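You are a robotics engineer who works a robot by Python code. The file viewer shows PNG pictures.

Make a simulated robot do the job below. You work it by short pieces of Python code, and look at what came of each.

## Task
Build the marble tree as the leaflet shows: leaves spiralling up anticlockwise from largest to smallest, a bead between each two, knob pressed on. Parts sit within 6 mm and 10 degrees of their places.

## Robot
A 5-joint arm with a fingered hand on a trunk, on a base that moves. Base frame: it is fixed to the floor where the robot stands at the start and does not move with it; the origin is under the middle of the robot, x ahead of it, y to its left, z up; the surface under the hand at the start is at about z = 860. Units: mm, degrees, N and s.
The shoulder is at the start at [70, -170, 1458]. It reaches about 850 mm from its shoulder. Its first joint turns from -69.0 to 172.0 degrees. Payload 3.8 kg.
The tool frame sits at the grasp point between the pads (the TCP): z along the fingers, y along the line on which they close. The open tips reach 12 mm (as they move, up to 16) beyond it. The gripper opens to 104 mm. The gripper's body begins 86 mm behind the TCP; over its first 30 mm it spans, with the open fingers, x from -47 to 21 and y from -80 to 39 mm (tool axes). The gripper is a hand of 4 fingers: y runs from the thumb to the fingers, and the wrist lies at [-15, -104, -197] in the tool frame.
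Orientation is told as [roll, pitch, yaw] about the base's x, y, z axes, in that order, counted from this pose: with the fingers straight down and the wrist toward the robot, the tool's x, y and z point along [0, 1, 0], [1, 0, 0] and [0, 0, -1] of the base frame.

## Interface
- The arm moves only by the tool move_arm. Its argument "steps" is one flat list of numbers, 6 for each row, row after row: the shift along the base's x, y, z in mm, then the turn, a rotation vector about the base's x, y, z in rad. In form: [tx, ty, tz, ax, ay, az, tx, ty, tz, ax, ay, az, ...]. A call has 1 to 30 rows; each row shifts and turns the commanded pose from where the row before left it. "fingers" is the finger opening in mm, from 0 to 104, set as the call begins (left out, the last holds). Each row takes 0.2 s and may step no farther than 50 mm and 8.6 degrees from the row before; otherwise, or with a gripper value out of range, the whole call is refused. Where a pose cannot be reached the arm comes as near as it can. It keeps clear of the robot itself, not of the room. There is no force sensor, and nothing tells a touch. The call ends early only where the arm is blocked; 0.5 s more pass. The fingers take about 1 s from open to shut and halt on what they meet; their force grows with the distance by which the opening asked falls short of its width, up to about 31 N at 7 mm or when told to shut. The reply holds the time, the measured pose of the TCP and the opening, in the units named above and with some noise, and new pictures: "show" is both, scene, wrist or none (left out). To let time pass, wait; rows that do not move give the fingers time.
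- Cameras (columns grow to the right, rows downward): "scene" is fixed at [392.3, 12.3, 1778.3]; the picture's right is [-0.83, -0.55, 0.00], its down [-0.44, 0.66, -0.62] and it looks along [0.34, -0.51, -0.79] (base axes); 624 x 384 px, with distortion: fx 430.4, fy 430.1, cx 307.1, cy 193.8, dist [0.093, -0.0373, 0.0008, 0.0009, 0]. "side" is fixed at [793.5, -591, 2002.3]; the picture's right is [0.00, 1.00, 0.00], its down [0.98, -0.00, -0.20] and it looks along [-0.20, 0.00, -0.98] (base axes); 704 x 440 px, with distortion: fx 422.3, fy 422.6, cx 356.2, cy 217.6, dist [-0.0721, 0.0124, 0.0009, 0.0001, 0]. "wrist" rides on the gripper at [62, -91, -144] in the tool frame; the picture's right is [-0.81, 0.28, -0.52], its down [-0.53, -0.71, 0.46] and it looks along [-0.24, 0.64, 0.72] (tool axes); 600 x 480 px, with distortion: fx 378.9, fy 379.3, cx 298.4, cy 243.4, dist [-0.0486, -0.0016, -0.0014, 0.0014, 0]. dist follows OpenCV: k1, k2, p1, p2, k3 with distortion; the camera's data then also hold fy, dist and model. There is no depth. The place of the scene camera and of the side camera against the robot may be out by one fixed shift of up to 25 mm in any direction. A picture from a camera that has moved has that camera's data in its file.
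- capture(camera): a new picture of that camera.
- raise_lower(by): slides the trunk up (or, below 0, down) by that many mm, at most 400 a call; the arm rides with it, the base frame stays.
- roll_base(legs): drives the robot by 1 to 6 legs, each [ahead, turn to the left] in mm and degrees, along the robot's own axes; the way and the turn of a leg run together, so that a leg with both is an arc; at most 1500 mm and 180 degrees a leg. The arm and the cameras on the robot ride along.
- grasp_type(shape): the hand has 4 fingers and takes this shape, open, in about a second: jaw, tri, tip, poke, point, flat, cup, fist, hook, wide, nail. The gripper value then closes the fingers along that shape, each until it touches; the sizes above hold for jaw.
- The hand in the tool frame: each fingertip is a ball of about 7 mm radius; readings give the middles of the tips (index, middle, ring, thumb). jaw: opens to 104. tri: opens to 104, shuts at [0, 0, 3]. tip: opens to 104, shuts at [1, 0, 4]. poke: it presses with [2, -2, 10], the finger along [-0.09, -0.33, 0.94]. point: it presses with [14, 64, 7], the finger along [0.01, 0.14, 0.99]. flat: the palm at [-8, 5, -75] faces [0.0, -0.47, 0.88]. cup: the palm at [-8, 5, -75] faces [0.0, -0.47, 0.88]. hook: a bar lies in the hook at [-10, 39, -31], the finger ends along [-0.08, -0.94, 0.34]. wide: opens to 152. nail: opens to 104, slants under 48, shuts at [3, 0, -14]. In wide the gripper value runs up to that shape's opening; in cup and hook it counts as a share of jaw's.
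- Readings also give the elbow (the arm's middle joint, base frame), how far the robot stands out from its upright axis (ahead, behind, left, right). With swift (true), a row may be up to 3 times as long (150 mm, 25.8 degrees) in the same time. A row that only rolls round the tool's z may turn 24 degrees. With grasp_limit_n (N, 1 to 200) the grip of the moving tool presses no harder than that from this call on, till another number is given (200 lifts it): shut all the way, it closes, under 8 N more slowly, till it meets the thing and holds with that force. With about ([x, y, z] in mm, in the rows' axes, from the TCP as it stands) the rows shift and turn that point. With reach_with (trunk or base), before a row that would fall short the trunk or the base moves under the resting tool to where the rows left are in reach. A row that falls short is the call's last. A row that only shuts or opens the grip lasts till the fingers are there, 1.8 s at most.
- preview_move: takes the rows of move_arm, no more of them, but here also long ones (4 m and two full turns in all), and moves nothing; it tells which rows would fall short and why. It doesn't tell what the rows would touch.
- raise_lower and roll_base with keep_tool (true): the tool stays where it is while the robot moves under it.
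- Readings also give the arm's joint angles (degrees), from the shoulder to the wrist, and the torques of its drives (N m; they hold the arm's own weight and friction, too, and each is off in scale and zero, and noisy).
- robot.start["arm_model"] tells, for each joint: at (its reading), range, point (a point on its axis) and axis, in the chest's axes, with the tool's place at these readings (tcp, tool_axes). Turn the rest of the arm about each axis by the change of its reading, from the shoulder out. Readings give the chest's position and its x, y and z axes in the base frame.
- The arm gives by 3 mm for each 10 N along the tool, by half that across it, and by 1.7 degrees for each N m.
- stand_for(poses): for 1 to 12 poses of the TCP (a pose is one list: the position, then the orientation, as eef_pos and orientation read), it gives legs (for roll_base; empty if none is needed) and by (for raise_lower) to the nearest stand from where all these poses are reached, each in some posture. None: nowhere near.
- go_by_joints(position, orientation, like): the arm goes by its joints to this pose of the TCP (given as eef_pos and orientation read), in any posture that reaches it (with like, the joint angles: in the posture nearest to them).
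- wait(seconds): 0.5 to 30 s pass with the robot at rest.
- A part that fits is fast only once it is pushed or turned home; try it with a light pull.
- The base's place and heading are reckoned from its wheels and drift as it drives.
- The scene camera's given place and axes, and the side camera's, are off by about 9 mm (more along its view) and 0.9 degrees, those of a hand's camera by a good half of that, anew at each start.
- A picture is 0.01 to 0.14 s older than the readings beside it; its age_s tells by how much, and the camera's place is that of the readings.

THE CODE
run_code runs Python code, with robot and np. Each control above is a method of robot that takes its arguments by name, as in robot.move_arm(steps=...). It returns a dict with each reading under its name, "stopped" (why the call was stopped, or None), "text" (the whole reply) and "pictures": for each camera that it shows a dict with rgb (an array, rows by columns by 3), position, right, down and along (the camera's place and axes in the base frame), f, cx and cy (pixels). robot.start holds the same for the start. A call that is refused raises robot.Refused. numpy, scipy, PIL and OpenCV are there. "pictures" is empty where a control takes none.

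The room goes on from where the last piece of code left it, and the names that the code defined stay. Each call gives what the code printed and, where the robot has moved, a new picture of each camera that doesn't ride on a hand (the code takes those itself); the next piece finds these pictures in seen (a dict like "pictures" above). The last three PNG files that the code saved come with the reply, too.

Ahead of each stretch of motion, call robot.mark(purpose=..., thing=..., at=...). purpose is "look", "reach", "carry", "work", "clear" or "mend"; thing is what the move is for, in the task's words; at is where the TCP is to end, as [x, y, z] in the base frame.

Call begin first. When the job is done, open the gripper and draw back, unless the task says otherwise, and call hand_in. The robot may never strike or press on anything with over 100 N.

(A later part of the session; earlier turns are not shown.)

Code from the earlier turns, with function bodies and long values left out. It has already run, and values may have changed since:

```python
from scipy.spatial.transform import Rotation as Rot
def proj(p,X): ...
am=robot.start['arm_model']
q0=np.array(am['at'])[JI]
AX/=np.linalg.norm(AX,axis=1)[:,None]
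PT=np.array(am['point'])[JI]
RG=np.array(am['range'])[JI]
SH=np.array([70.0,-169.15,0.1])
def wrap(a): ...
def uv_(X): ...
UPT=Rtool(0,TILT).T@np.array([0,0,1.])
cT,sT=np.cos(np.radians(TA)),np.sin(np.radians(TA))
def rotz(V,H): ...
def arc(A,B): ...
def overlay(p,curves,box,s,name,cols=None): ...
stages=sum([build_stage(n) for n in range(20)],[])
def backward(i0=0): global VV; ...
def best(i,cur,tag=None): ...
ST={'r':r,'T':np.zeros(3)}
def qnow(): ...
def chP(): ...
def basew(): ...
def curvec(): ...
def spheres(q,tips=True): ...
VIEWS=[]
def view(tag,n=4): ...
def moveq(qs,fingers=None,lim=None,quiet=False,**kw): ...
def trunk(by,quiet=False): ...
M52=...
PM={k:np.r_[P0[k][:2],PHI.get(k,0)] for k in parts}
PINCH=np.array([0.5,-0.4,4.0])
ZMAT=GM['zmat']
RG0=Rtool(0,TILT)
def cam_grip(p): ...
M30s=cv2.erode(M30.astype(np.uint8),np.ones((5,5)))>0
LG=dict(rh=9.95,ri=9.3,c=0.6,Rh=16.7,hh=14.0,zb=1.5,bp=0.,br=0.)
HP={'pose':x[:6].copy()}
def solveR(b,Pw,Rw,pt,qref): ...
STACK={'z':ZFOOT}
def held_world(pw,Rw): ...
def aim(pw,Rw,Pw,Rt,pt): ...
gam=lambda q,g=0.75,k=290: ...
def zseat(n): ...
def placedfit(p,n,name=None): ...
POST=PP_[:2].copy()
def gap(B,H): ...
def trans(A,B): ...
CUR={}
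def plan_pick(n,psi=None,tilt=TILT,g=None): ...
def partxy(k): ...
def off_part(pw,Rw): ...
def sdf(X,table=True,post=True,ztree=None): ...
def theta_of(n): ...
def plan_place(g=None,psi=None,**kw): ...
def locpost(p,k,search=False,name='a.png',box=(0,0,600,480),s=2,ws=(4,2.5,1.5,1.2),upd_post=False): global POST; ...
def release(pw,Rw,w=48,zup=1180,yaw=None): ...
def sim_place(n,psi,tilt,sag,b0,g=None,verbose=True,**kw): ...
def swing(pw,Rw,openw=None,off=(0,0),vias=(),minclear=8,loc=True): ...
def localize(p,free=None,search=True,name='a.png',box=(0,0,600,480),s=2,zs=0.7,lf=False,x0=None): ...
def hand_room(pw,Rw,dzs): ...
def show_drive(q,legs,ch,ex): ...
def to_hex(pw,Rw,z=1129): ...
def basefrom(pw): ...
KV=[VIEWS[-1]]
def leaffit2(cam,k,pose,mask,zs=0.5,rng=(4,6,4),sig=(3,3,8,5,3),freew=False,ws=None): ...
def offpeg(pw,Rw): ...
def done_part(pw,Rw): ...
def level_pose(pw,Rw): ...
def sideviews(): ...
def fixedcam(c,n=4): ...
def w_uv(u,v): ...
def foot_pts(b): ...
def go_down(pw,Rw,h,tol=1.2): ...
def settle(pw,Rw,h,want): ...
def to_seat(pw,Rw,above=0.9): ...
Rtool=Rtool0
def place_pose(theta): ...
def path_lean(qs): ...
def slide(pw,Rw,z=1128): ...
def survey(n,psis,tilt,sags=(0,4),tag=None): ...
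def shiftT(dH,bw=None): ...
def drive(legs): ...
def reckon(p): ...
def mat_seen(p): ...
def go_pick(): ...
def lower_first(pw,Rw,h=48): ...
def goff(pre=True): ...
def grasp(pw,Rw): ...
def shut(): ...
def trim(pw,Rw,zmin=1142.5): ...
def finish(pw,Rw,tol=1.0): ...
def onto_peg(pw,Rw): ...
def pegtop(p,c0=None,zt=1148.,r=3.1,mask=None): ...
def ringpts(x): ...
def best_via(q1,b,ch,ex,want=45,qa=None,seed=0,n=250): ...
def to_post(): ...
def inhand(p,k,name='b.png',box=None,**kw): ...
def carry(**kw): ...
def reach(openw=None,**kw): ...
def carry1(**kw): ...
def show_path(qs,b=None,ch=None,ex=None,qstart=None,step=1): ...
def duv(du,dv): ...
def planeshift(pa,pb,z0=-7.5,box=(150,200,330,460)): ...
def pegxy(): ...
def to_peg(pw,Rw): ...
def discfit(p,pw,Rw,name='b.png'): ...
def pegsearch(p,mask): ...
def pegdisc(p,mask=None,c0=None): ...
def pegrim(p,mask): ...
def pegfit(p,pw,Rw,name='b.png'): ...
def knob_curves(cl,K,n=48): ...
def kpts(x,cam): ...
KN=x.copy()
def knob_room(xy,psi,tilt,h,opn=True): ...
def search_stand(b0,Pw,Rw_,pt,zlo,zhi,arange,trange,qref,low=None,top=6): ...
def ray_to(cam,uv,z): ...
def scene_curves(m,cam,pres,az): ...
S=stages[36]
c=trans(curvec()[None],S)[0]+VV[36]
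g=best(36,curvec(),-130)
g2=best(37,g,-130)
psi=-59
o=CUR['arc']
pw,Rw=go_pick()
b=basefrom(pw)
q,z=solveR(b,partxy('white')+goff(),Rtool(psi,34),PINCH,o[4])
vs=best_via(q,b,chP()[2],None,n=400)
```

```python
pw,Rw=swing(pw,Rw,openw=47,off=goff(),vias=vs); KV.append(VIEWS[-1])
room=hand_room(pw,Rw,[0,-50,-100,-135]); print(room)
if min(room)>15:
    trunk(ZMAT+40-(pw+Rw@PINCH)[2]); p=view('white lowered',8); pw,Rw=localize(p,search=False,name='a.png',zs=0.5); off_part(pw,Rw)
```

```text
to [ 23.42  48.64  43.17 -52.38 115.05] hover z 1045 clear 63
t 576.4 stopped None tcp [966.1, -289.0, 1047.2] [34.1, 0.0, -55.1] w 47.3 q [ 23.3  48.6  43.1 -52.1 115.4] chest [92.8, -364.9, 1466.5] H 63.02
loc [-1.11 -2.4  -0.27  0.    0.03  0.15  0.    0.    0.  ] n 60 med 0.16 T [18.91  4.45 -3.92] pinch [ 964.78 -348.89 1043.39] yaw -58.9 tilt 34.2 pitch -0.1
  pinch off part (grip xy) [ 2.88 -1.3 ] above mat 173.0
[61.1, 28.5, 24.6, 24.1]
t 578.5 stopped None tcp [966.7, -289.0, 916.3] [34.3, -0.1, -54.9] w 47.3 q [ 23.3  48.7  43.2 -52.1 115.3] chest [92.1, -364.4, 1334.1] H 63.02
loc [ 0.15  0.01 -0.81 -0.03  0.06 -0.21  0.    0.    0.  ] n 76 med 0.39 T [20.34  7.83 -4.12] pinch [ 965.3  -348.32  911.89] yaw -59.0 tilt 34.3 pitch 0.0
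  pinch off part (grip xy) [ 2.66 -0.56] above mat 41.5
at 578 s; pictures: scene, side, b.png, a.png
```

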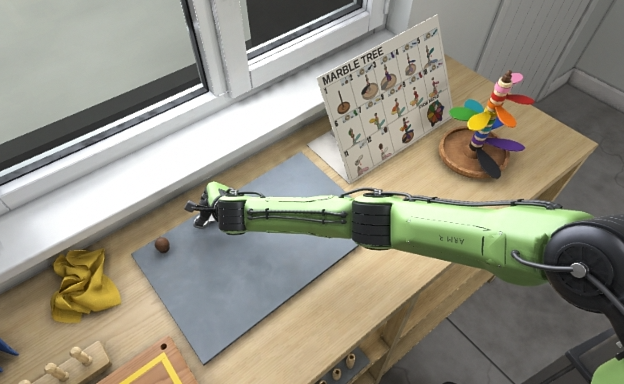

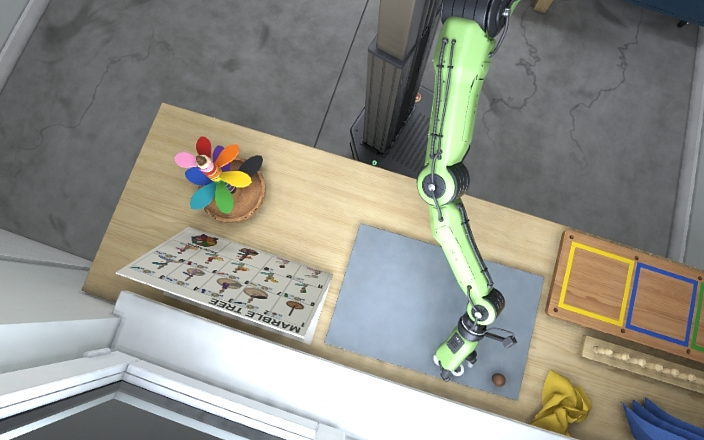

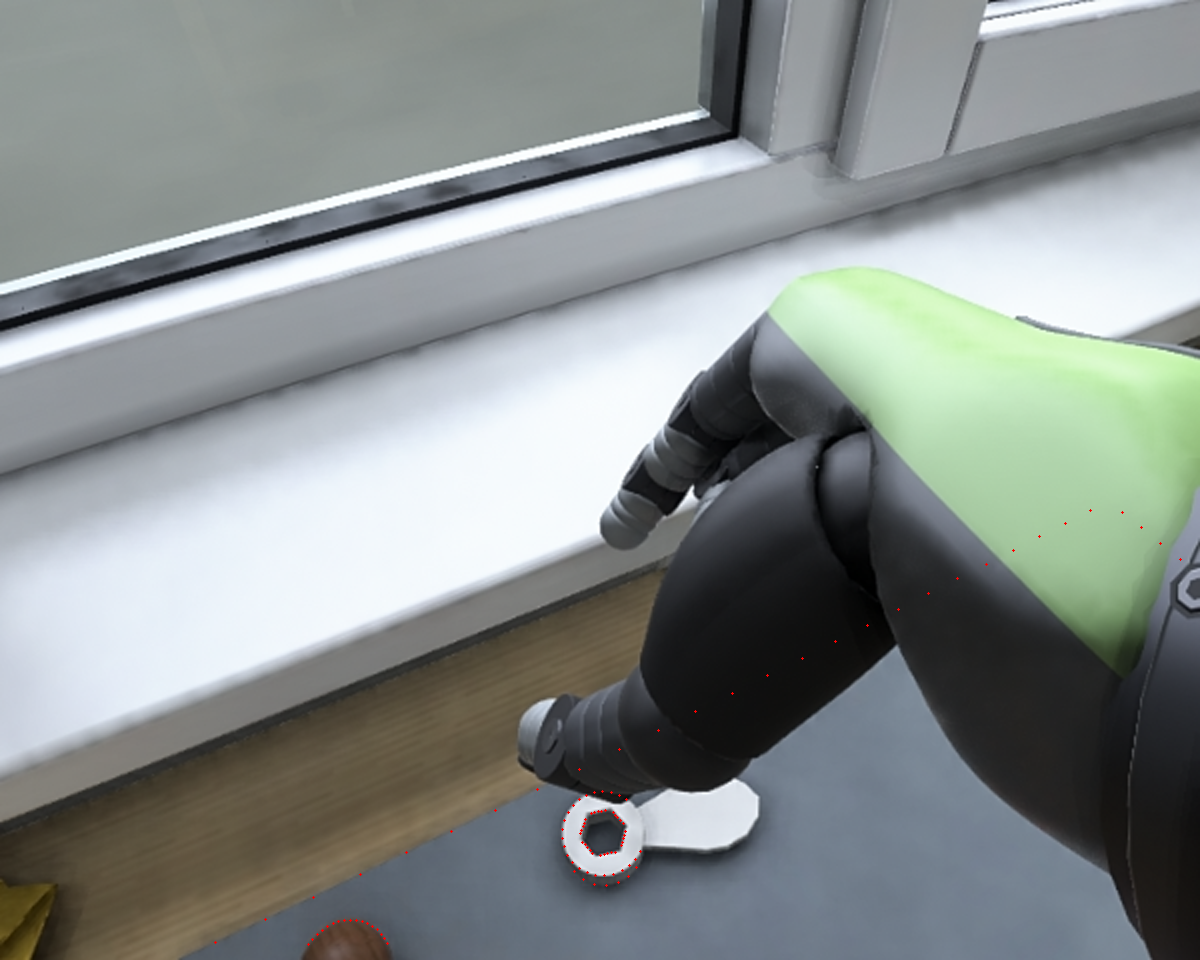

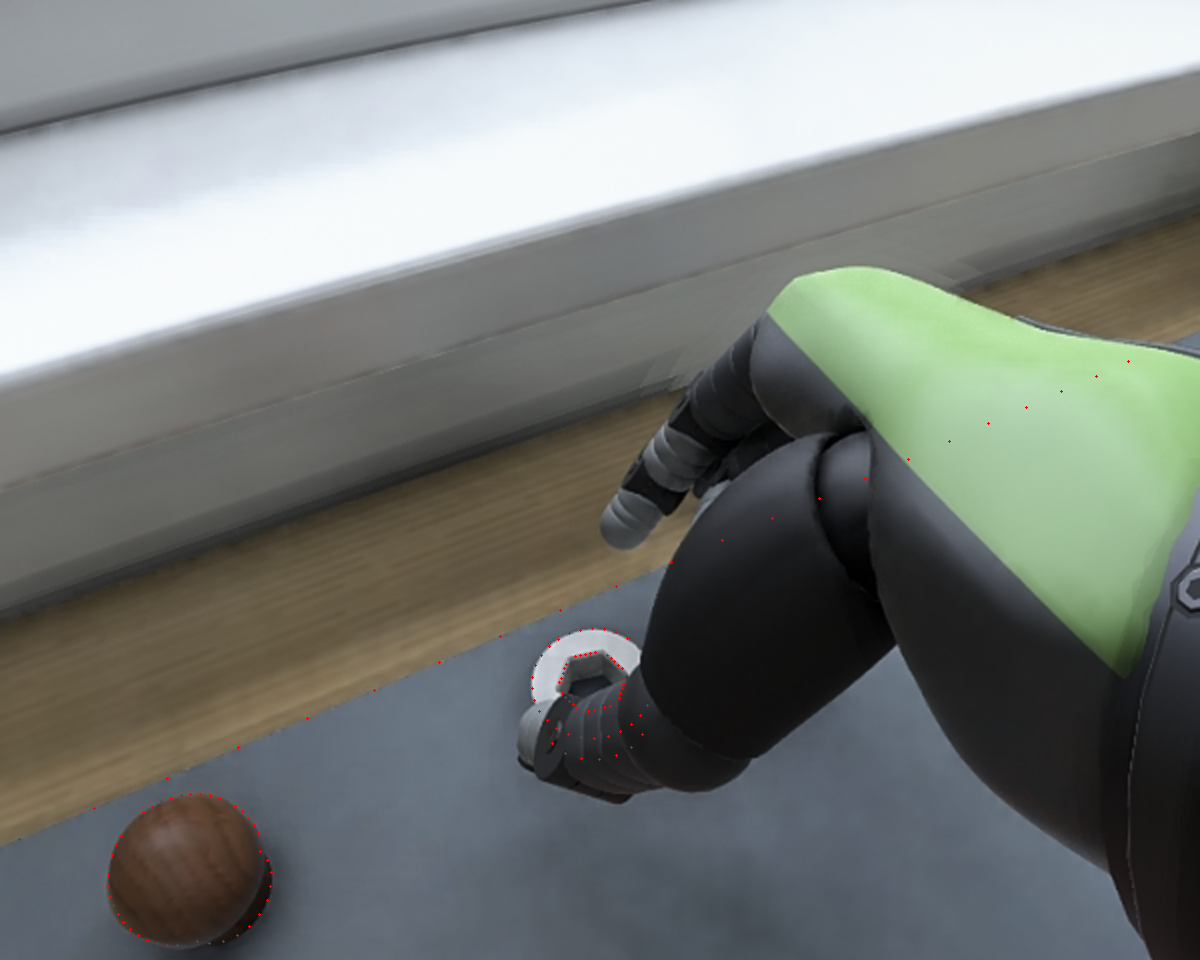

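```python
pw,Rw=go_down(pw,Rw,7.5,tol=0.8); KV.append(VIEWS[-1]); ok=grasp(pw,Rw); print(ok)
```

```text
centre [ 23.77  48.65  43.34 -52.73 114.83] 913.9255919741527
t 578.9 stopped None tcp [965.0, -287.4, 918.0] [33.8, 0.1, -54.9] w 47.3 q [ 23.8  48.6  43.2 -52.9 114.6] chest [92.4, -364.3, 1334.1] H 63.02
loc [ 0.29  0.09 -0.64 -0.04  0.05 -0.06  0.    0.    0.  ] n 75 med 0.38 T [20.99  8.85 -4.18] pinch [ 964.93 -346.51  913.48] yaw -59.1 tilt 33.7 pitch 0.0
  pinch off part (grip xy) [0.91 0.06] above mat 43.1
t 580.0 stopped None tcp [965.2, -286.4, 881.6] [33.8, 0.2, -54.9] w 47.3 q [ 23.9  48.5  42.9 -52.5 114.6] chest [91.2, -364.5, 1299.4] H 63.02
dtq [-0.68 -0.2  -0.06  0.13  0.06]
loc [ 0.56 -0.53 -0.99 -0.03  0.03  0.17  0.11  0.43 -0.17] n 100 med 0.39 T [20.5   5.55 -4.01] pinch [ 965.2  -346.18  877.1 ] yaw -58.8 tilt 33.8 pitch -0.1
  pinch off part (grip xy) [1.09 0.14] above mat 6.7
  pinch off part (grip xy) [1.09 0.14] above mat 6.7
t 581.5 stopped None tcp [965.6, -286.4, 881.7] [33.8, 0.2, -54.9] w 26.8 q [ 23.9  48.5  42.9 -52.6 114.6] chest [91.5, -364.5, 1299.4] H 63.02
tips [-0.4, 20.8, 3.5] [0.0, -20.9, 3.3] tq [9.27, 13.56, 1.01, 5.13, 0.23, 0.5, 0.2]
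loc [-0.46 -0.13 -0.44 -0.04  0.01  0.02  0.    0.    0.  ] n 51 med 0.49 T [19.93  5.12 -3.99] pinch [ 965.07 -346.42  877.71] yaw -58.8 tilt 33.8 pitch -0.1
expected [ -0.8    0.1    0.04 -60.8   -1.65  -1.23]
in hand [ -0.29  -0.91  -0.21 -64.55  -5.64  -2.33] med 0.2
arc -228 -29.0 (resid -1) cost 5.1 q [-45.  87.  31.  81. 118.] z -282 [-304 -255] dq 5.1 gap 52
place yaw 21.4 tilt 36.1 pitch -0.3 chest 1466 swing clear 53 lean 22 drive clear 18
clear at seat 18.0 chest low 1411
True
at 582 s; pictures: scene, side, a.png, b.png
```

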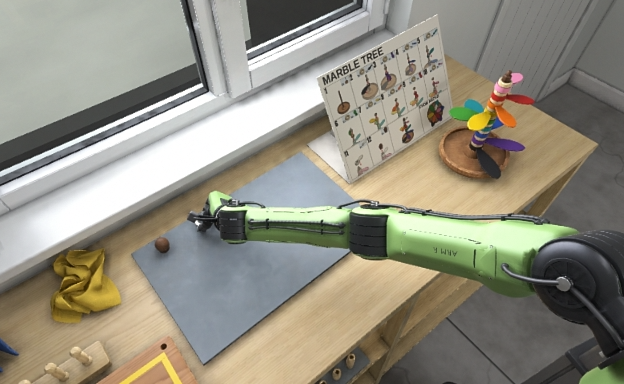

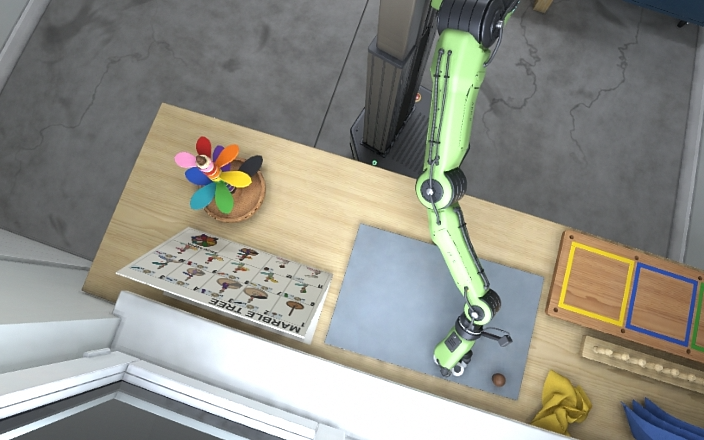

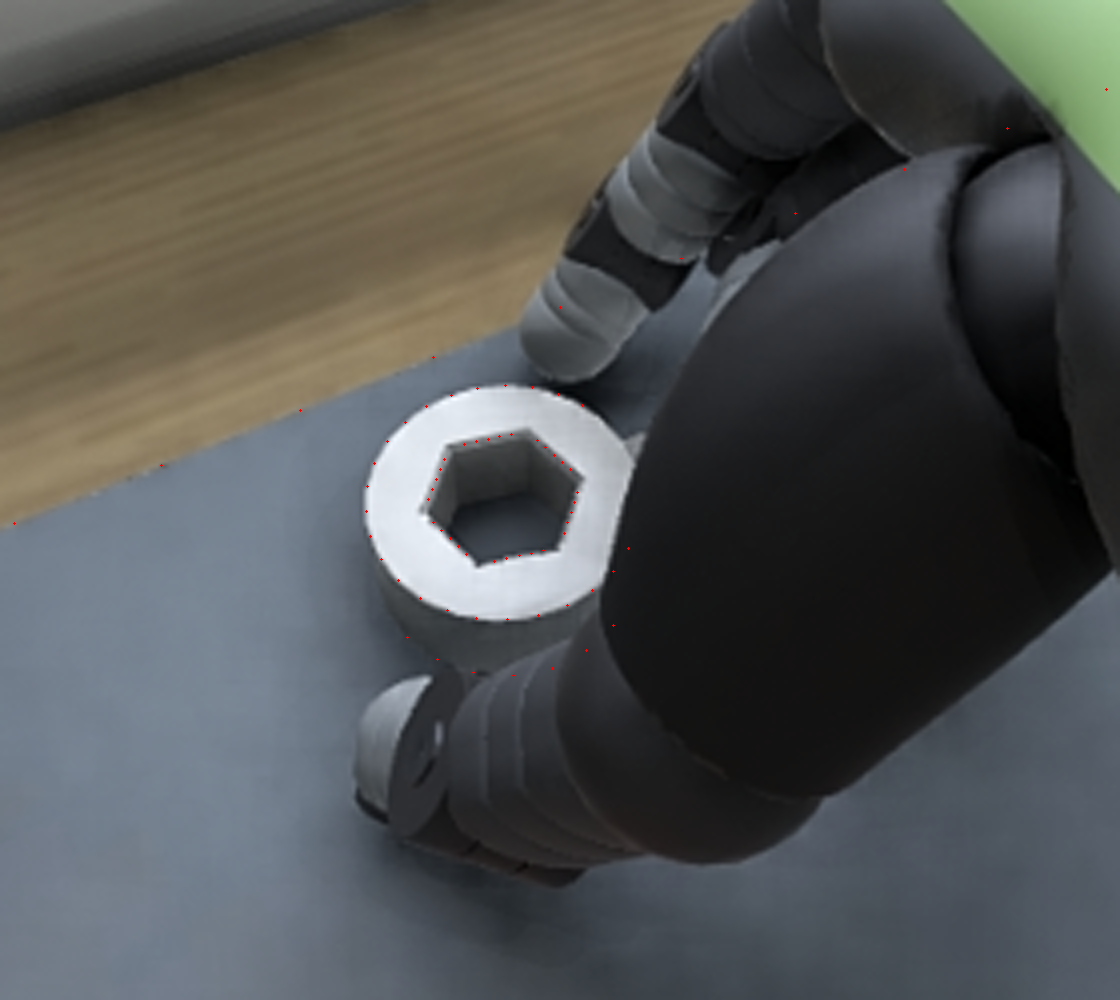

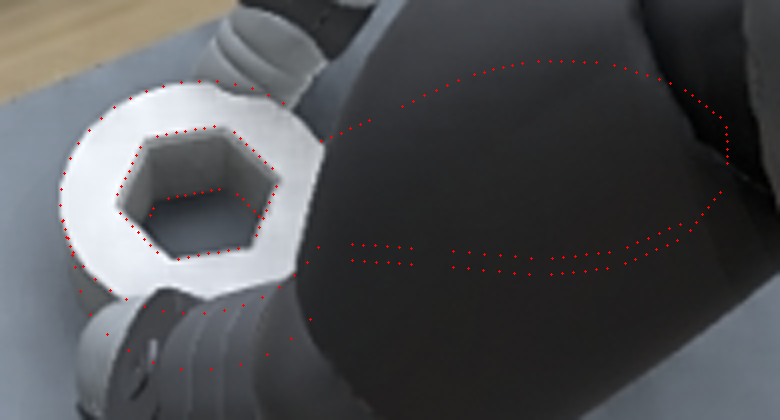

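```python
vl=[v for v in VIEWS if v['tag']=='white low'][-1]; vg=VIEWS[-1]
for v,m_ in ((vl,M52),(vg,M30s)):
    for a0 in ([-60.8,-1.65,-1.2],[-64,-5,-2]):
        x,mm,X=leaffit2(cam_grip(v),'white',np.r_[-0.6,-0.3,0,a0],m_,zs=0.3,sig=(3,3,8,10,10)); print(v['tag'],x,round(mm,2))
x,mm,X=leaffit2(cam_grip(vg),'white',HP['pose'],M30s,zs=0.3); overlay(gam(vg,.8,265),[proj(cam_grip(vg),X)],(250,260,345,350),10,'a.png'); print(LG)
```

```text
white low [ -0.62   0.05  -0.25 -61.16  -3.75  -2.12] 0.19
white low [ -0.69   0.09  -0.19 -61.05  -3.2   -2.19] 0.21
white gripped [ -0.32  -0.85  -0.25 -64.34  -4.91  -2.36] 0.18
white gripped [ -0.58  -0.71  -0.11 -63.36  -2.25  -2.61] 0.18
{'rh': 10.4, 'ri': 9.75, 'c': 0.6, 'Rh': 16.75, 'hh': 14.0, 'zb': -0.25, 'bp': 0.0, 'br': -9.5, 'th': 3.0}
at 582 s; pictures: a.png
```

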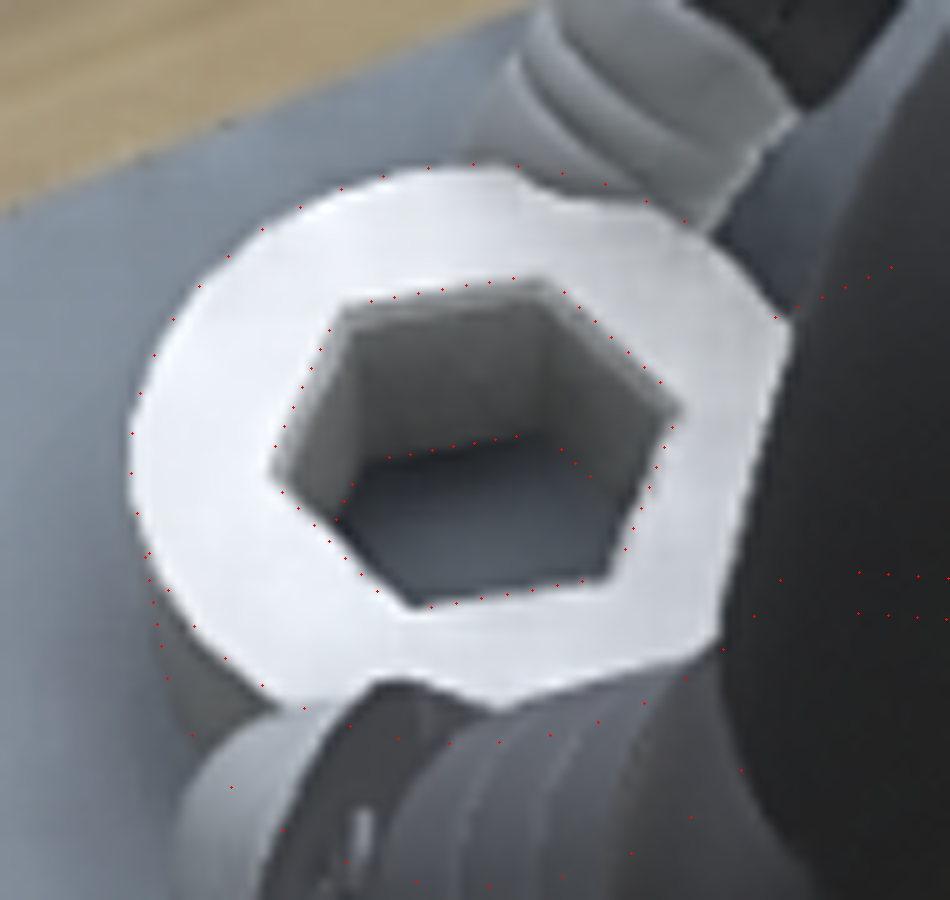

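```python
HP['pose']=np.array([-0.45,-0.8,-0.15,-63.8,-3.3,-2.2])
_inhand0=globals().get('_inhand0',inhand)
def inhand(p,k,name='b.png',box=None,**kw):
    if k=='white': kw.setdefault('sig',(3,3,8,0.8,0.8)); box=box or (240,250,360,360)
    return _inhand0(p,k,name,box,**kw)
CUR['g2']=best(37,curvec(),-130); print(CUR['g2'].round())
plan_place(CUR['g2'],da=110,dt=14)
ok=carry1(da=110,dt=14)
```

```text
[ -33. -464.   20. 1419.  -47.   92.   40.   71.  114.   17. -130.    4.  329. -634. -289.]
arc -186 -33.9 (resid -1) cost 4.4 q [-46.  90.  33.  81. 116.] z -270 [-293 -240] dq 5.5 gap 51
place yaw 20.5 tilt 33.9 pitch 0.5 chest 1454 swing clear 43 lean 24 drive clear 18
clear at seat 18.0 chest low 1399
arc -186 -33.9 (resid -1) cost 4.4 q [-46.  90.  33.  81. 116.] z -270 [-293 -240] dq 5.5 gap 51
place yaw 20.5 tilt 33.9 pitch 0.5 chest 1454 swing clear 43 lean 24 drive clear 18
clear at seat 18.0 chest low 1399
t 583.8 stopped None tcp [966.5, -287.3, 1034.6] [33.8, -0.2, -55.1] w 26.4 q [ 23.5  48.8  44.2 -53.6 114.8] chest [91.5, -365.4, 1448.7] H 63.02
[-0.4, 20.8, 3.5] [0.0, -20.9, 3.3]
in hand [ -0.36  -0.59  -0.24 -62.53  -2.61  -2.36] med 0.15
arc -171 -35.6 (resid -0) cost 4.0 q [-46.  90.  34.  79. 115.] z -273 [-295 -244] dq 5.3 gap 50
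place yaw 19.3 tilt 33.4 pitch 0.9 chest 1457 swing clear 50 lean 24 drive clear 18
clear at seat 18.0 chest low 1402
arrive z 1176
plain: clear 42 len 348 lean 24 | via [array([-24.,  69.,  53.,  27., 112.])] clear 45 len 283 lean 19
[ 22.  49.  45. -51. 115.] tcp [1024.  -53. 1035.] min 51 17 lean 5
[ 18.  50.  47. -46. 114.] tcp [1027.  -53. 1034.] min 49 17 lean 7
[ 14.  51.  48. -39. 114.] tcp [1028.  -55. 1034.] min 49 31 lean 10
[  9.  53.  50. -32. 113.] tcp [1027.  -58. 1034.] min 46 32 lean 13
[  4.  55.  51. -24. 113.] tcp [1022.  -61. 1034.] min 45 32 lean 15
[ -0.  56.  52. -17. 113.] tcp [1016.  -65. 1036.] min 47 32 lean 17
[ -5.  58.  53.  -9. 113.] tcp [1006.  -70. 1038.] min 52 32 lean 18
[ -9.  60.  53.  -2. 112.] tcp [ 995.  -74. 1041.] min 59 32 lean 19
[-13.  63.  53.   6. 112.] tcp [ 981.  -80. 1045.] min 68 32 lean 19
[-17.  65.  53.  13. 112.] tcp [ 965.  -85. 1049.] min 80 32 lean 19
[-21.  67.  53.  21. 112.] tcp [ 948.  -91. 1055.] min 94 32 lean 18
[-25.  69.  53.  28. 112.] tcp [ 929.  -96. 1062.] min 111 32 lean 17
[-28.  72.  53.  36. 112.] tcp [ 912. -107. 1070.] min 127 32 lean 15
[-32.  75.  50.  45. 113.] tcp [ 901. -123. 1083.] min 122 19 lean 13
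[-36.  79.  47.  53. 113.] tcp [ 894. -141. 1099.] min 117 19 lean 11
[-39.  82.  44.  61. 114.] tcp [ 892. -159. 1120.] min 122 19 lean 8
[-42.  86.  39.  70. 114.] tcp [ 891. -175. 1146.] min 138 19 lean 6
[-45.  89.  36.  76. 115.] tcp [ 890. -184. 1169.] min 158 19 lean 4
[-46.  90.  34.  79. 115.] tcp [ 890. -187. 1179.] min 163 19 lean 3
least 45
[(163, 19), (153, 19), (141, 13), (108, 32), (87, 32), (90, 32), (99, 32), (102, 3), (62, 18), (41, 29), (28, 31), (23, 18), (10, 29)] gap [ 45.  48.  53.  59.  67.  77.  87. 100. 114. 129. 145. 163. 175.]
at 584 s; pictures: scene, side, b.png
```

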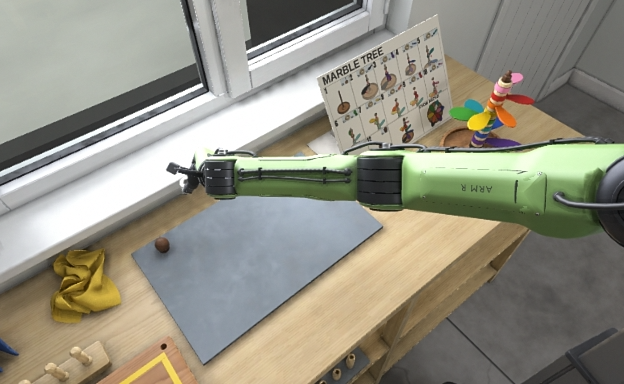

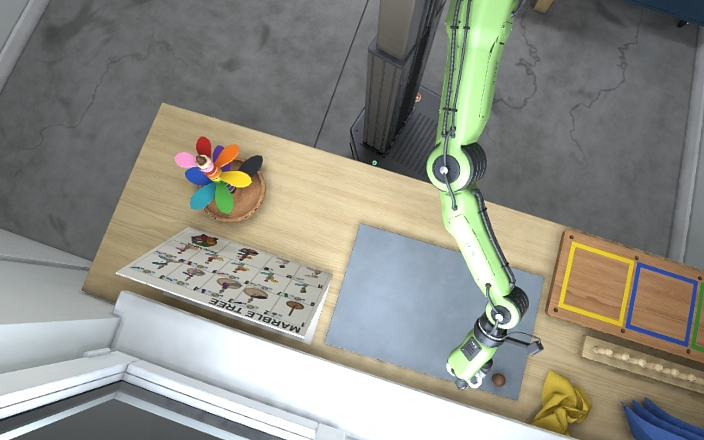

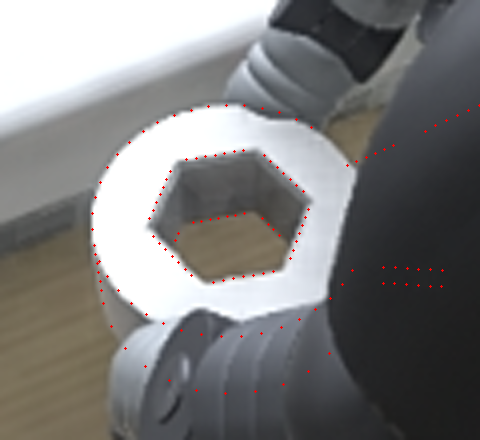

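```python
pw,Rw=to_post()
```

```text
t 588.0 stopped None tcp [806.6, -390.1, 1180.7] [33.3, -0.6, 58.7] w 26.5 q [-45.6  90.2  34.3  78.7 115.3] chest [93.0, -364.8, 1452.7] H 63.02
t 590.2 stopped None tcp [537.4, -925.7, 1181.3] [33.5, -0.9, 22.4] w 26.5 q [-45.6  90.2  34.4  78.8 115.3] chest [-23.8, -484.0, 1452.5] H 26.67
in hand [  0.15  -0.85  -0.84 -63.12  -2.5   -2.52] med 0.17
locpost [-4.3  -0.26 -0.09 -0.04  0.01  0.11  0.    0.    0.    0.    0.  ] n [0, 0, 132, 64] med 0.15 T [ 8.58  4.51 -3.26]
  part: off post (grip xy) [-1.07  0.05] z mid 1177.2 yaw,pitch,roll [-44.01   0.18  -0.23] | hand yaw 19.1 tilt 33.4 pitch 0.8
base [ -42.73 -477.35   23.4 ] planned [ -40.92 -476.72   23.4 ]
at 590 s; pictures: scene, side, a.png
```

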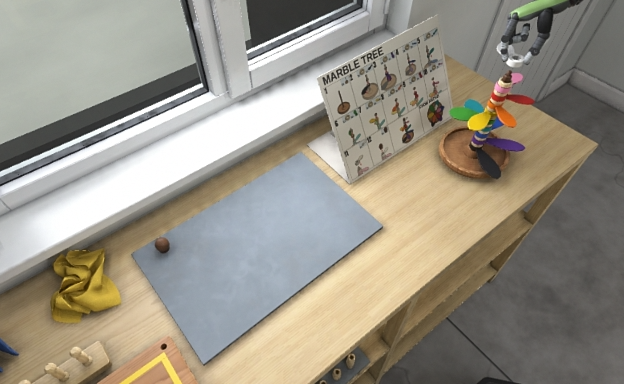

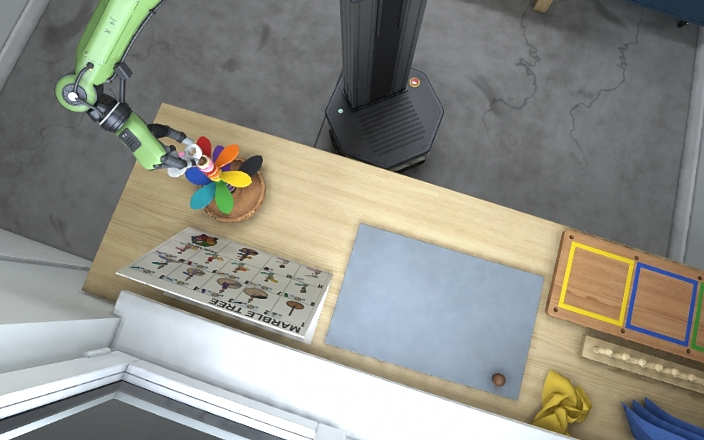

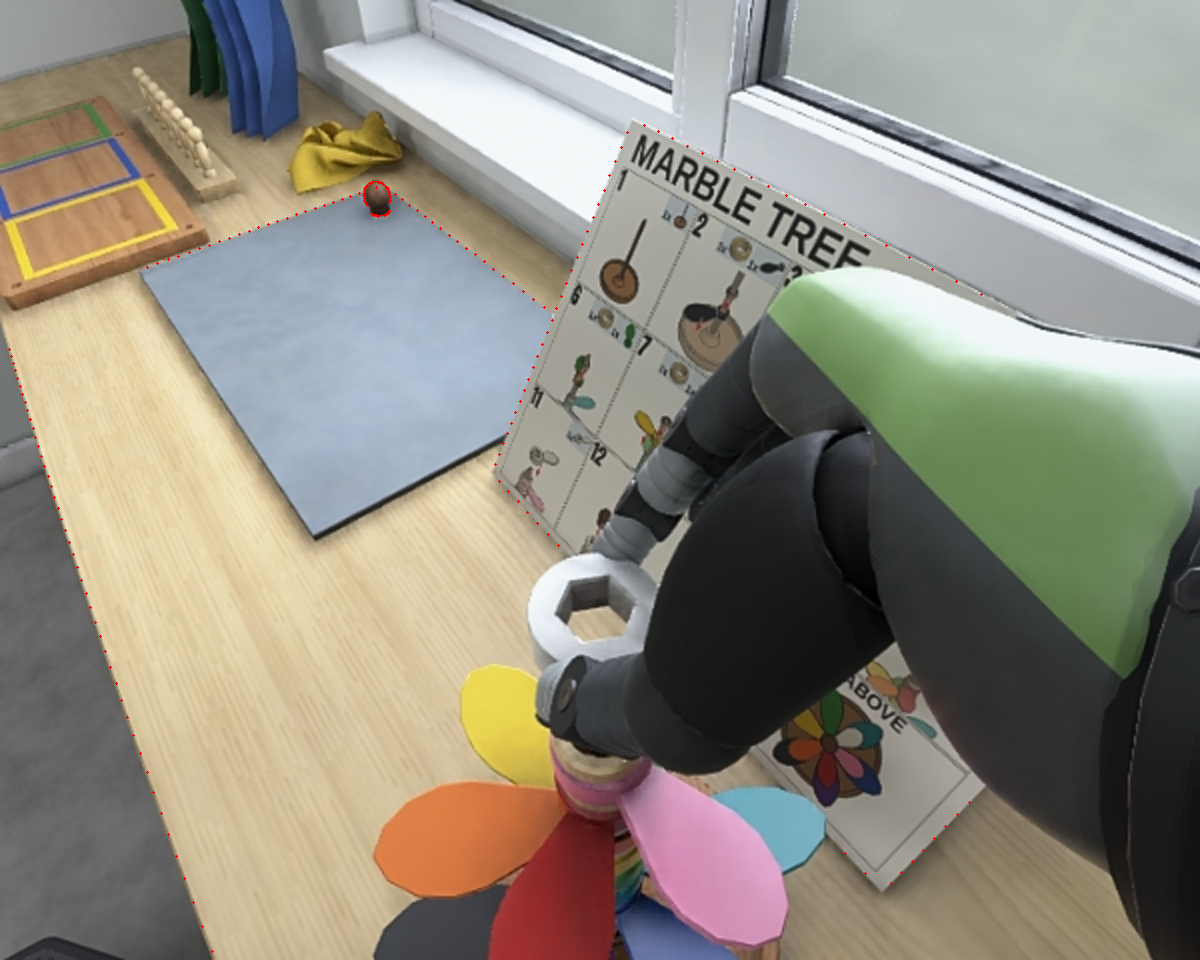

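```python
pw,Rw=onto_peg(pw,Rw); print('off peg',offpeg(pw,Rw),theta_of(18)-720)
```

```text
t 591.2 stopped None tcp [535.4, -925.4, 1153.6] [33.4, -0.9, 22.5] w 26.5 q [-45.5  90.2  34.4  78.7 115.3] chest [-26.4, -484.7, 1424.9] H 26.66
in hand [  0.15  -0.82  -0.9  -62.86  -2.13  -2.25] med 0.13
locpost [ 0.43 -0.56  0.82 -0.03 -0.03 -0.01  0.13 -0.34 -0.    0.02  0.1 ] n [4, 123, 68] med 0.16 T [ 9.11  4.41 -3.28]
  part: off post (grip xy) [-2.37  0.22] z mid 1150.0 yaw,pitch,roll [-43.73   0.44   0.14] | hand yaw 19.1 tilt 33.4 pitch 1.0
  part off peg: disc [-0.92  1.02] 13 rim [-0.46  0.95] 24 post [-2.37  0.22]
off peg [-0.79  1.  ] -43.299999999999955
at 591 s; pictures: scene, side, b.png
```

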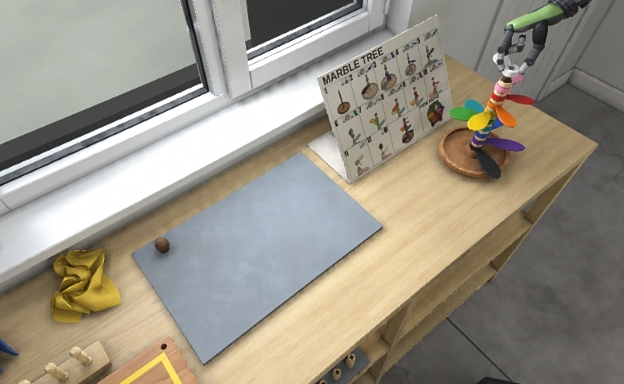

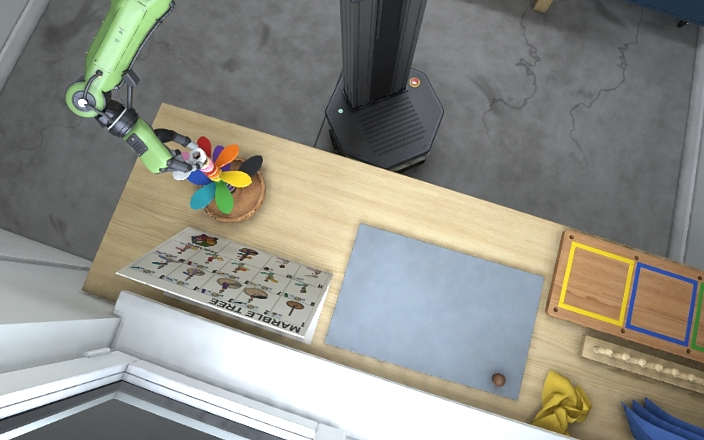

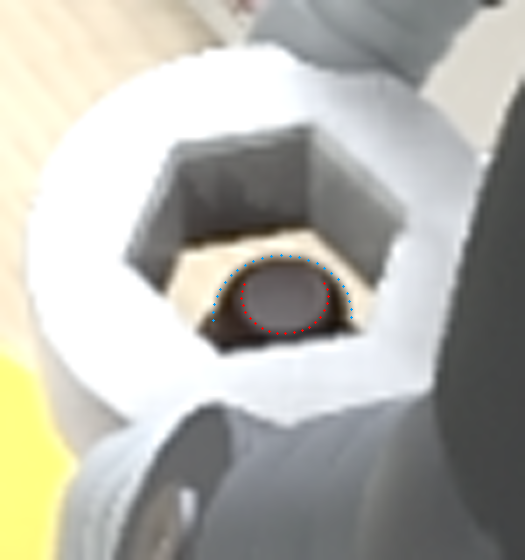

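```python
c,R=held_world(pw,Rw); pt=PINCH+RG0.T@HP['pose'][:3]; tg=c[:2]+0.75*(pegxy()-c[:2])
q,z=aim(pw,Rw,tg,Rw,pt); print(q-qnow(),z); assert 1145<z<1156
moveq([q],vmax=15,nmin=1)
p=view('white trimmed',12); inhand(p,'white',name=None); pw,Rw=locpost(p,'white',name=None); CUR['peg']=pegfit(p,pw,Rw,name=None); e=offpeg(pw,Rw); print(e,zseat(18))
if np.linalg.norm(e)<0.95:
    pw,Rw=to_hex(pw,Rw,zseat(18)+7+STACK['dz']+0.4); print(ST['r']['fingertips'])
```

```text
[ 0.07  0.19 -0.33  0.31  0.19] 1152.2221878300365
t 591.9 stopped None tcp [535.0, -927.0, 1155.9] [33.4, -0.8, 22.5] w 26.5 q [-45.5  90.4  34.2  78.9 115.5] chest [-26.3, -485.0, 1424.9] H 26.66
in hand [  0.17  -0.81  -0.95 -62.89  -2.14  -2.09] med 0.11
locpost [ 1.19  0.14  0.4   0.01 -0.03 -0.06  0.07 -0.12  0.    0.06 -0.02] n [4, 125, 69] med 0.16 T [11.29  5.2  -3.34]
  part: off post (grip xy) [-2.05 -0.48] z mid 1151.8 yaw,pitch,roll [-43.8    0.45   0.26] | hand yaw 19.1 tilt 33.4 pitch 0.9
  part off peg: disc [-0.67  0.32] 7 rim [-0.31  0.26] 22 post [-2.05 -0.48]
[-0.31  0.26] 1122.0
t 592.7 stopped None tcp [536.2, -925.9, 1134.2] [33.3, -0.8, 22.3] w 26.5 q [-45.5  90.2  34.5  78.5 115.3] chest [-25.5, -485.1, 1406.5] H 26.67
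in hand [  0.22  -0.82  -0.92 -61.96  -2.03  -2.16] med 0.21
  shift in hand [ 0.05 -0.    0.02  0.92  0.11 -0.07]
locpost [-0.9  -0.58  0.79 -0.02 -0.05  0.03  0.21 -0.49 -0.    0.07  0.1 ] n [5, 118, 68] med 0.19 T [ 9.6   4.82 -3.31]
  part: off post (grip xy) [-1.47  0.05] z mid 1130.9 yaw,pitch,roll [-42.94   0.44   0.22] | hand yaw 19.0 tilt 33.3 pitch 0.9
  tq [ 2.85 12.44 -2.14  0.73  0.19]
[[-0.4, 20.8, 3.5], [-8.0, -1.8, -59.5], [-26.5, -4.7, -66.4], [0.0, -20.9, 3.3]]
at 593 s; pictures: scene, side, b.png
```

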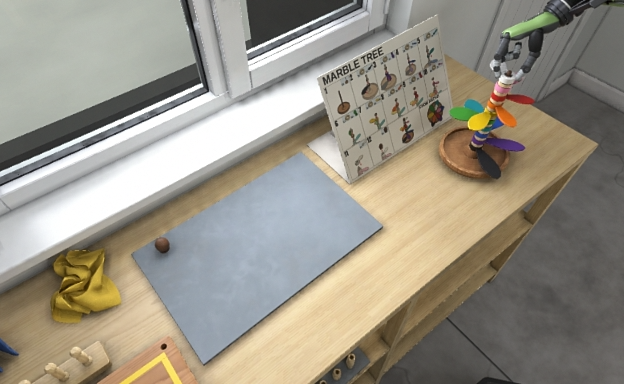

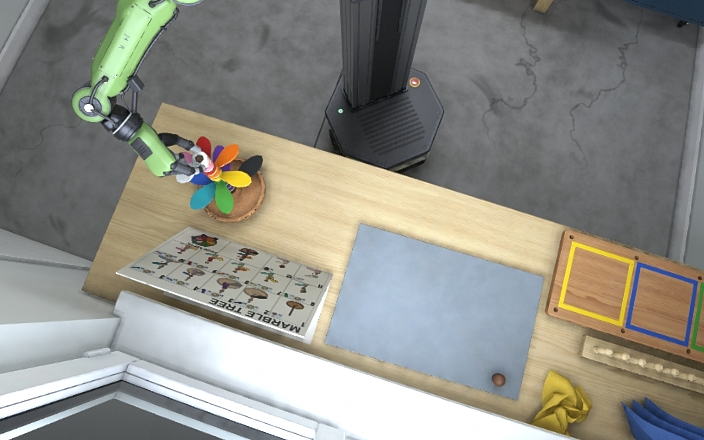

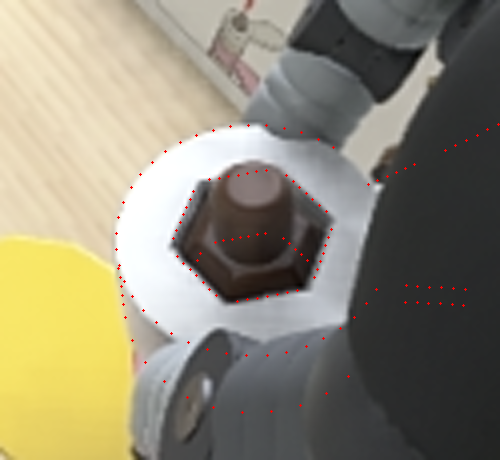

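```python
p=release(pw,Rw); pw,Rw=locpost(p,None,name='a.png',box=(100,200,600,480)); print('pinch',pw+Rw@PINCH)
vr=VIEWS[-2]; overlay(gam(vr,.8,265),[],(240,250,360,360),7,'b.png')
try: placedfit(p,18)
except Exception as e: print(e)
```

```text
t 594.1 stopped None tcp [536.0, -927.6, 1133.5] [33.4, -0.7, 22.3] w 48.5 q [-45.6  90.2  34.5  78.6 115.3] chest [-25.5, -485.2, 1406.6] H 26.66
tips [-0.2, 32.2, 4.3] [0.2, -31.9, 3.4] tq [3.62, 13.43, 1.19, -2.56, 0.21, 0.46, 0.22]
in hand [  0.24  -1.45  -0.95 -62.76  -0.83  -2.34] med 0.18
  part: off post (grip xy) [-1.45 -0.58] z mid 1130.9 yaw,pitch,roll [-43.69   1.67   0.01] | hand yaw 19.0 tilt 33.3 pitch 0.9
t 595.3 stopped None tcp [535.3, -927.7, 1183.0] [33.6, -0.8, 22.5] w 48.7 q [-45.5  90.3  34.2  79.1 115.5] chest [-25.3, -485.1, 1453.0] H 26.66
locpost [ 1.03  0.59  0.12 -0.06  0.02 -0.03 -0.61 -0.97  0.    0.   -0.08] n [3, 1, 133, 68] med 0.18 T [11.78  6.65 -3.34]
pinch [ 491.22 -948.02 1179.58]
placed white z mid 1130.0 (due 1129.0) yaw 676.7 (due 676.7) pitch 1.2 roll 0.0 med 0.07
at 595 s; pictures: scene, side, a.png, b.png
```

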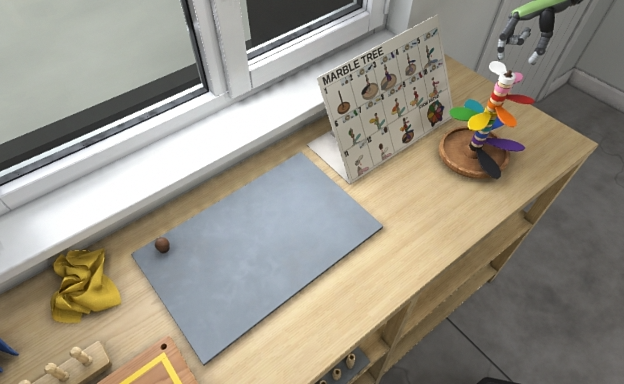

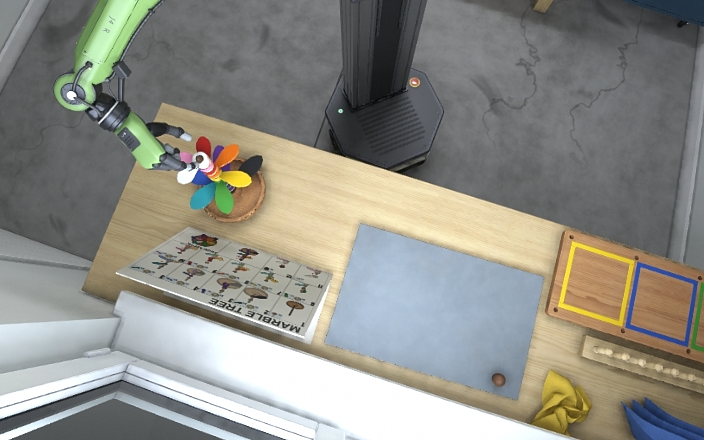

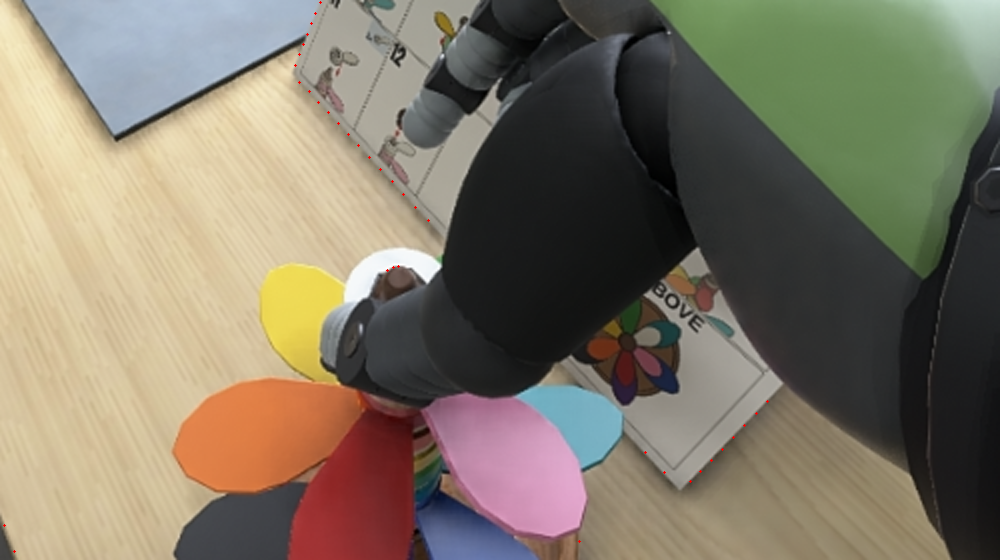

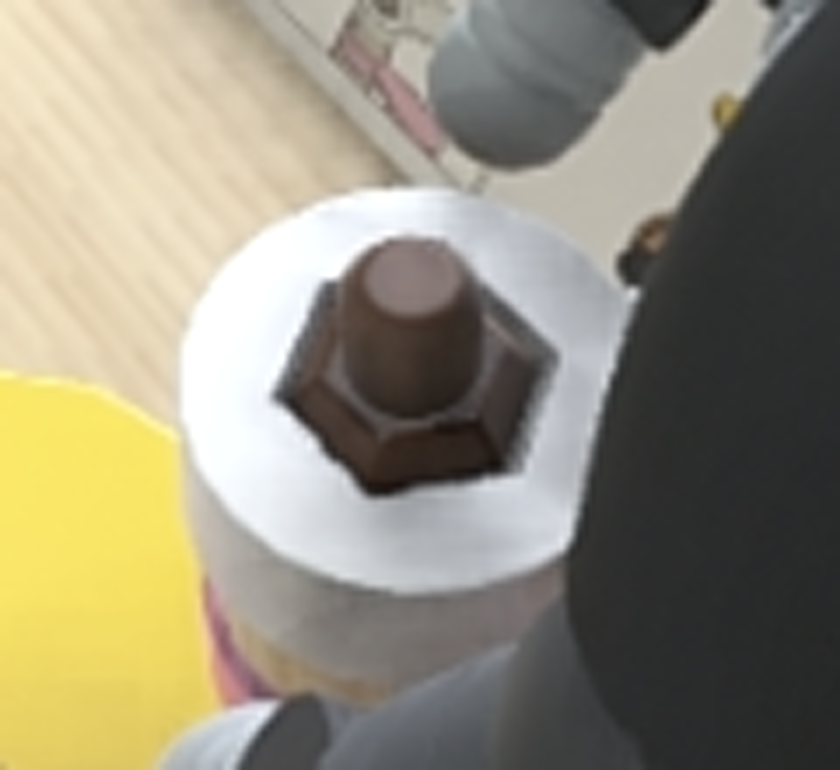

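```python
print(RG0,UPT,SH,basew(),chP())
```

```text
[[ 0.    1.    0.  ]
 [ 0.87  0.    0.5 ]
 [ 0.5   0.   -0.87]] [ 0.5   0.   -0.87] [  70.   -169.15    0.1 ] [ -41.73 -476.15   23.33] [ -25.3 -485.1 1453. ]
at 595 s; pictures: none, as the robot has not moved
```

```python
import time
def fkv(Q):
    N=len(Q); R=np.tile(np.eye(3),(N,1,1)); t=np.zeros((N,3))
    for i in range(5):
        Ri=Rot.from_rotvec(np.radians(Q[:,i]-q0[i])[:,None]*(AX[i]/np.linalg.norm(AX[i]))).as_matrix(); t=t+np.einsum('nij,nj->ni',R,PT[i]-Ri@PT[i]); R=R@Ri
    return R@np.array(am['tcp'])+t,R@np.array(am['tool_axes']).T
def cloud(tilt,pitch=0,N=60000,seed=0):
    rng=np.random.default_rng(seed); Q=rng.uniform(RG[:,0],RG[:,1],(N,5)); up=Rtool(0,tilt,pitch).T@[0,0,1.]
    e=lambda Q:(fkv(Q)[1]@up)
    u=e(Q); Q=Q[u[:,2]>0.6]
    for it in range(6):
        u=e(Q); J=np.stack([(e(Q+0.01*np.eye(5)[i])-u)[:,:2]/0.01 for i in range(5)],2); Q=Q-np.einsum('nij,nj->ni',np.linalg.pinv(J),u[:,:2])
    P,R=fkv(Q); u=R@up; ok=(np.linalg.norm(u[:,:2],axis=1)<1e-3)&(u[:,2]>0)&(Q>RG[:,0]+np.array([7,8,15,8,8])).all(1)&(Q<RG[:,1]-8).all(1)
    Q,P,R=Q[ok],P[ok],R[ok]; return Q,P+R@PINCH,np.degrees(np.arctan2(R[:,1,1],R[:,0,1]))
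t0=time.time(); CL={}
for tilt in (0,10,15,20,25,30):
    Q,P,Y=CL[tilt]=cloud(tilt,N=200000); hi=P[:,2]>-305
    print(tilt,len(Q),'high',hi.sum(),'zmax',P[:,2].max().round(),'r of high',np.percentile(np.linalg.norm(P[hi,:2],axis=1),[5,50,95]).round() if hi.any() else None,round(time.time()-t0))
```

```text
0 13835 high 4402 zmax 347.0 r of high [219. 772. 881.] 5
10 14111 high 4909 zmax 375.0 r of high [215. 759. 890.] 10
15 14443 high 5420 zmax 383.0 r of high [212. 749. 897.] 16
20 14957 high 6089 zmax 390.0 r of high [209. 735. 905.] 22
25 15312 high 6722 zmax 398.0 r of high [209. 721. 913.] 28
30 15564 high 7324 zmax 413.0 r of high [208. 714. 922.] 34
at 595 s; pictures: none, as the robot has not moved
```

```python
def stands_for(tilt,tgt,zlo,zhi,psis):
    Q,P,Y=CL[tilt]; m=(P[:,2]>zlo)&(P[:,2]<zhi); Q,P,Y=Q[m],P[m],Y[m]; out=[]
    for psi in psis:
        H=(psi-Y+180)%360-180; c,s=np.cos(np.radians(H)),np.sin(np.radians(H)); B=np.c_[tgt[0]-(c*P[:,0]-s*P[:,1]),tgt[1]-(s*P[:,0]+c*P[:,1])]
        v=B[:,0]*cT+B[:,1]*sT; ok=(gap(B,H)>42)&(v>-1030)&(v<100)&(H>-45)&(H<110)&(gap(B,H)<300)
        out.append(np.c_[B,H,0*H,Q,np.full(len(H),psi),0*H,0*H,P][ok])
    return np.concatenate(out)
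SK={};SP={}
for tilt in (0,10,15,20,25,30):
    SK[tilt]=a=stands_for(tilt,KN[:2],-545,-250,np.arange(-130,41,5)); SP[tilt]=b=stands_for(tilt,POST,-300,-120,np.arange(-130,111,5))
    print('tilt',tilt,'pick',len(a),dict(zip(*[x.tolist() for x in np.unique((a[:,9]//10*10).astype(int),return_counts=True)])))
    print('      place',len(b),dict(zip(*[x.tolist() for x in np.unique((b[:,9]//10*10).astype(int),return_counts=True)])))
```

```text
tilt 0 pick 1818 {-100: 4, -90: 28, -80: 61, -70: 96, -60: 131, -50: 195, -40: 272, -30: 330, -20: 309, -10: 213, 0: 73, 10: 11, 20: 39, 30: 45, 40: 11}
      place 16176 {-130: 149, -120: 236, -110: 317, -100: 378, -90: 462, -80: 524, -70: 574, -60: 681, -50: 783, -40: 856, -30: 938, -20: 969, -10: 1001, 0: 1043, 10: 887, 20: 747, 30: 751, 40: 797, 50: 839, 60: 821, 70: 717, 80: 622, 90: 513, 100: 409, 110: 162}
tilt 10 pick 2083 {-120: 1, -110: 20, -100: 48, -90: 91, -80: 129, -70: 173, -60: 223, -50: 287, -40: 350, -30: 338, -20: 202, -10: 59, 0: 43, 10: 67, 20: 46, 30: 6}
      place 16605 {-130: 296, -120: 329, -110: 380, -100: 482, -90: 577, -80: 623, -70: 715, -60: 787, -50: 855, -40: 1001, -30: 1047, -20: 1065, -10: 1059, 0: 886, 10: 724, 20: 771, 30: 845, 40: 816, 50: 763, 60: 693, 70: 607, 80: 500, 90: 396, 100: 288, 110: 100}
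tilt 15 pick 2385 {-120: 11, -110: 41, -100: 73, -90: 133, -80: 173, -70: 236, -60: 291, -50: 355, -40: 379, -30: 320, -20: 150, -10: 62, 0: 81, 10: 64, 20: 16}
      place 16844 {-130: 312, -120: 365, -110: 446, -100: 544, -90: 647, -80: 699, -70: 789, -60: 884, -50: 954, -40: 1043, -30: 1077, -20: 1095, -10: 1023, 0: 837, 10: 786, 20: 849, 30: 867, 40: 748, 50: 672, 60: 594, 70: 525, 80: 429, 90: 336, 100: 241, 110: 82}
tilt 20 pick 2939 {-130: 4, -120: 23, -110: 70, -100: 118, -90: 181, -80: 246, -70: 334, -60: 384, -50: 454, -40: 433, -30: 294, -20: 137, -10: 114, 0: 101, 10: 41, 20: 5}
      place 17054 {-130: 328, -120: 430, -110: 540, -100: 628, -90: 725, -80: 774, -70: 869, -60: 964, -50: 1017, -40: 1029, -30: 1066, -20: 1105, -10: 937, 0: 829, 10: 863, 20: 922, 30: 833, 40: 707, 50: 616, 60: 516, 70: 458, 80: 364, 90: 280, 100: 191, 110: 63}
tilt 25 pick 3411 {-130: 10, -120: 48, -110: 87, -100: 143, -90: 230, -80: 287, -70: 415, -60: 517, -50: 538, -40: 479, -30: 282, -20: 144, -10: 119, 0: 87, 10: 25}
      place 17213 {-130: 409, -120: 518, -110: 628, -100: 726, -90: 805, -80: 873, -70: 973, -60: 1045, -50: 1093, -40: 1091, -30: 1093, -20: 1056, -10: 848, 0: 833, 10: 884, 20: 876, 30: 742, 40: 610, 50: 510, 60: 439, 70: 383, 80: 312, 90: 250, 100: 168, 110: 48}
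tilt 30 pick 3947 {-130: 25, -120: 88, -110: 154, -100: 196, -90: 269, -80: 381, -70: 466, -60: 587, -50: 637, -40: 502, -30: 286, -20: 159, -10: 113, 0: 74, 10: 10}
      place 17361 {-130: 470, -120: 586, -110: 697, -100: 823, -90: 909, -80: 1016, -70: 1091, -60: 1134, -50: 1122, -40: 1106, -30: 1074, -20: 938, -10: 810, 0: 815, 10: 876, 20: 818, 30: 678, 40: 567, 50: 471, 60: 403, 70: 314, 80: 267, 90: 210, 100: 127, 110: 39}
at 595 s; pictures: none, as the robot has not moved
```

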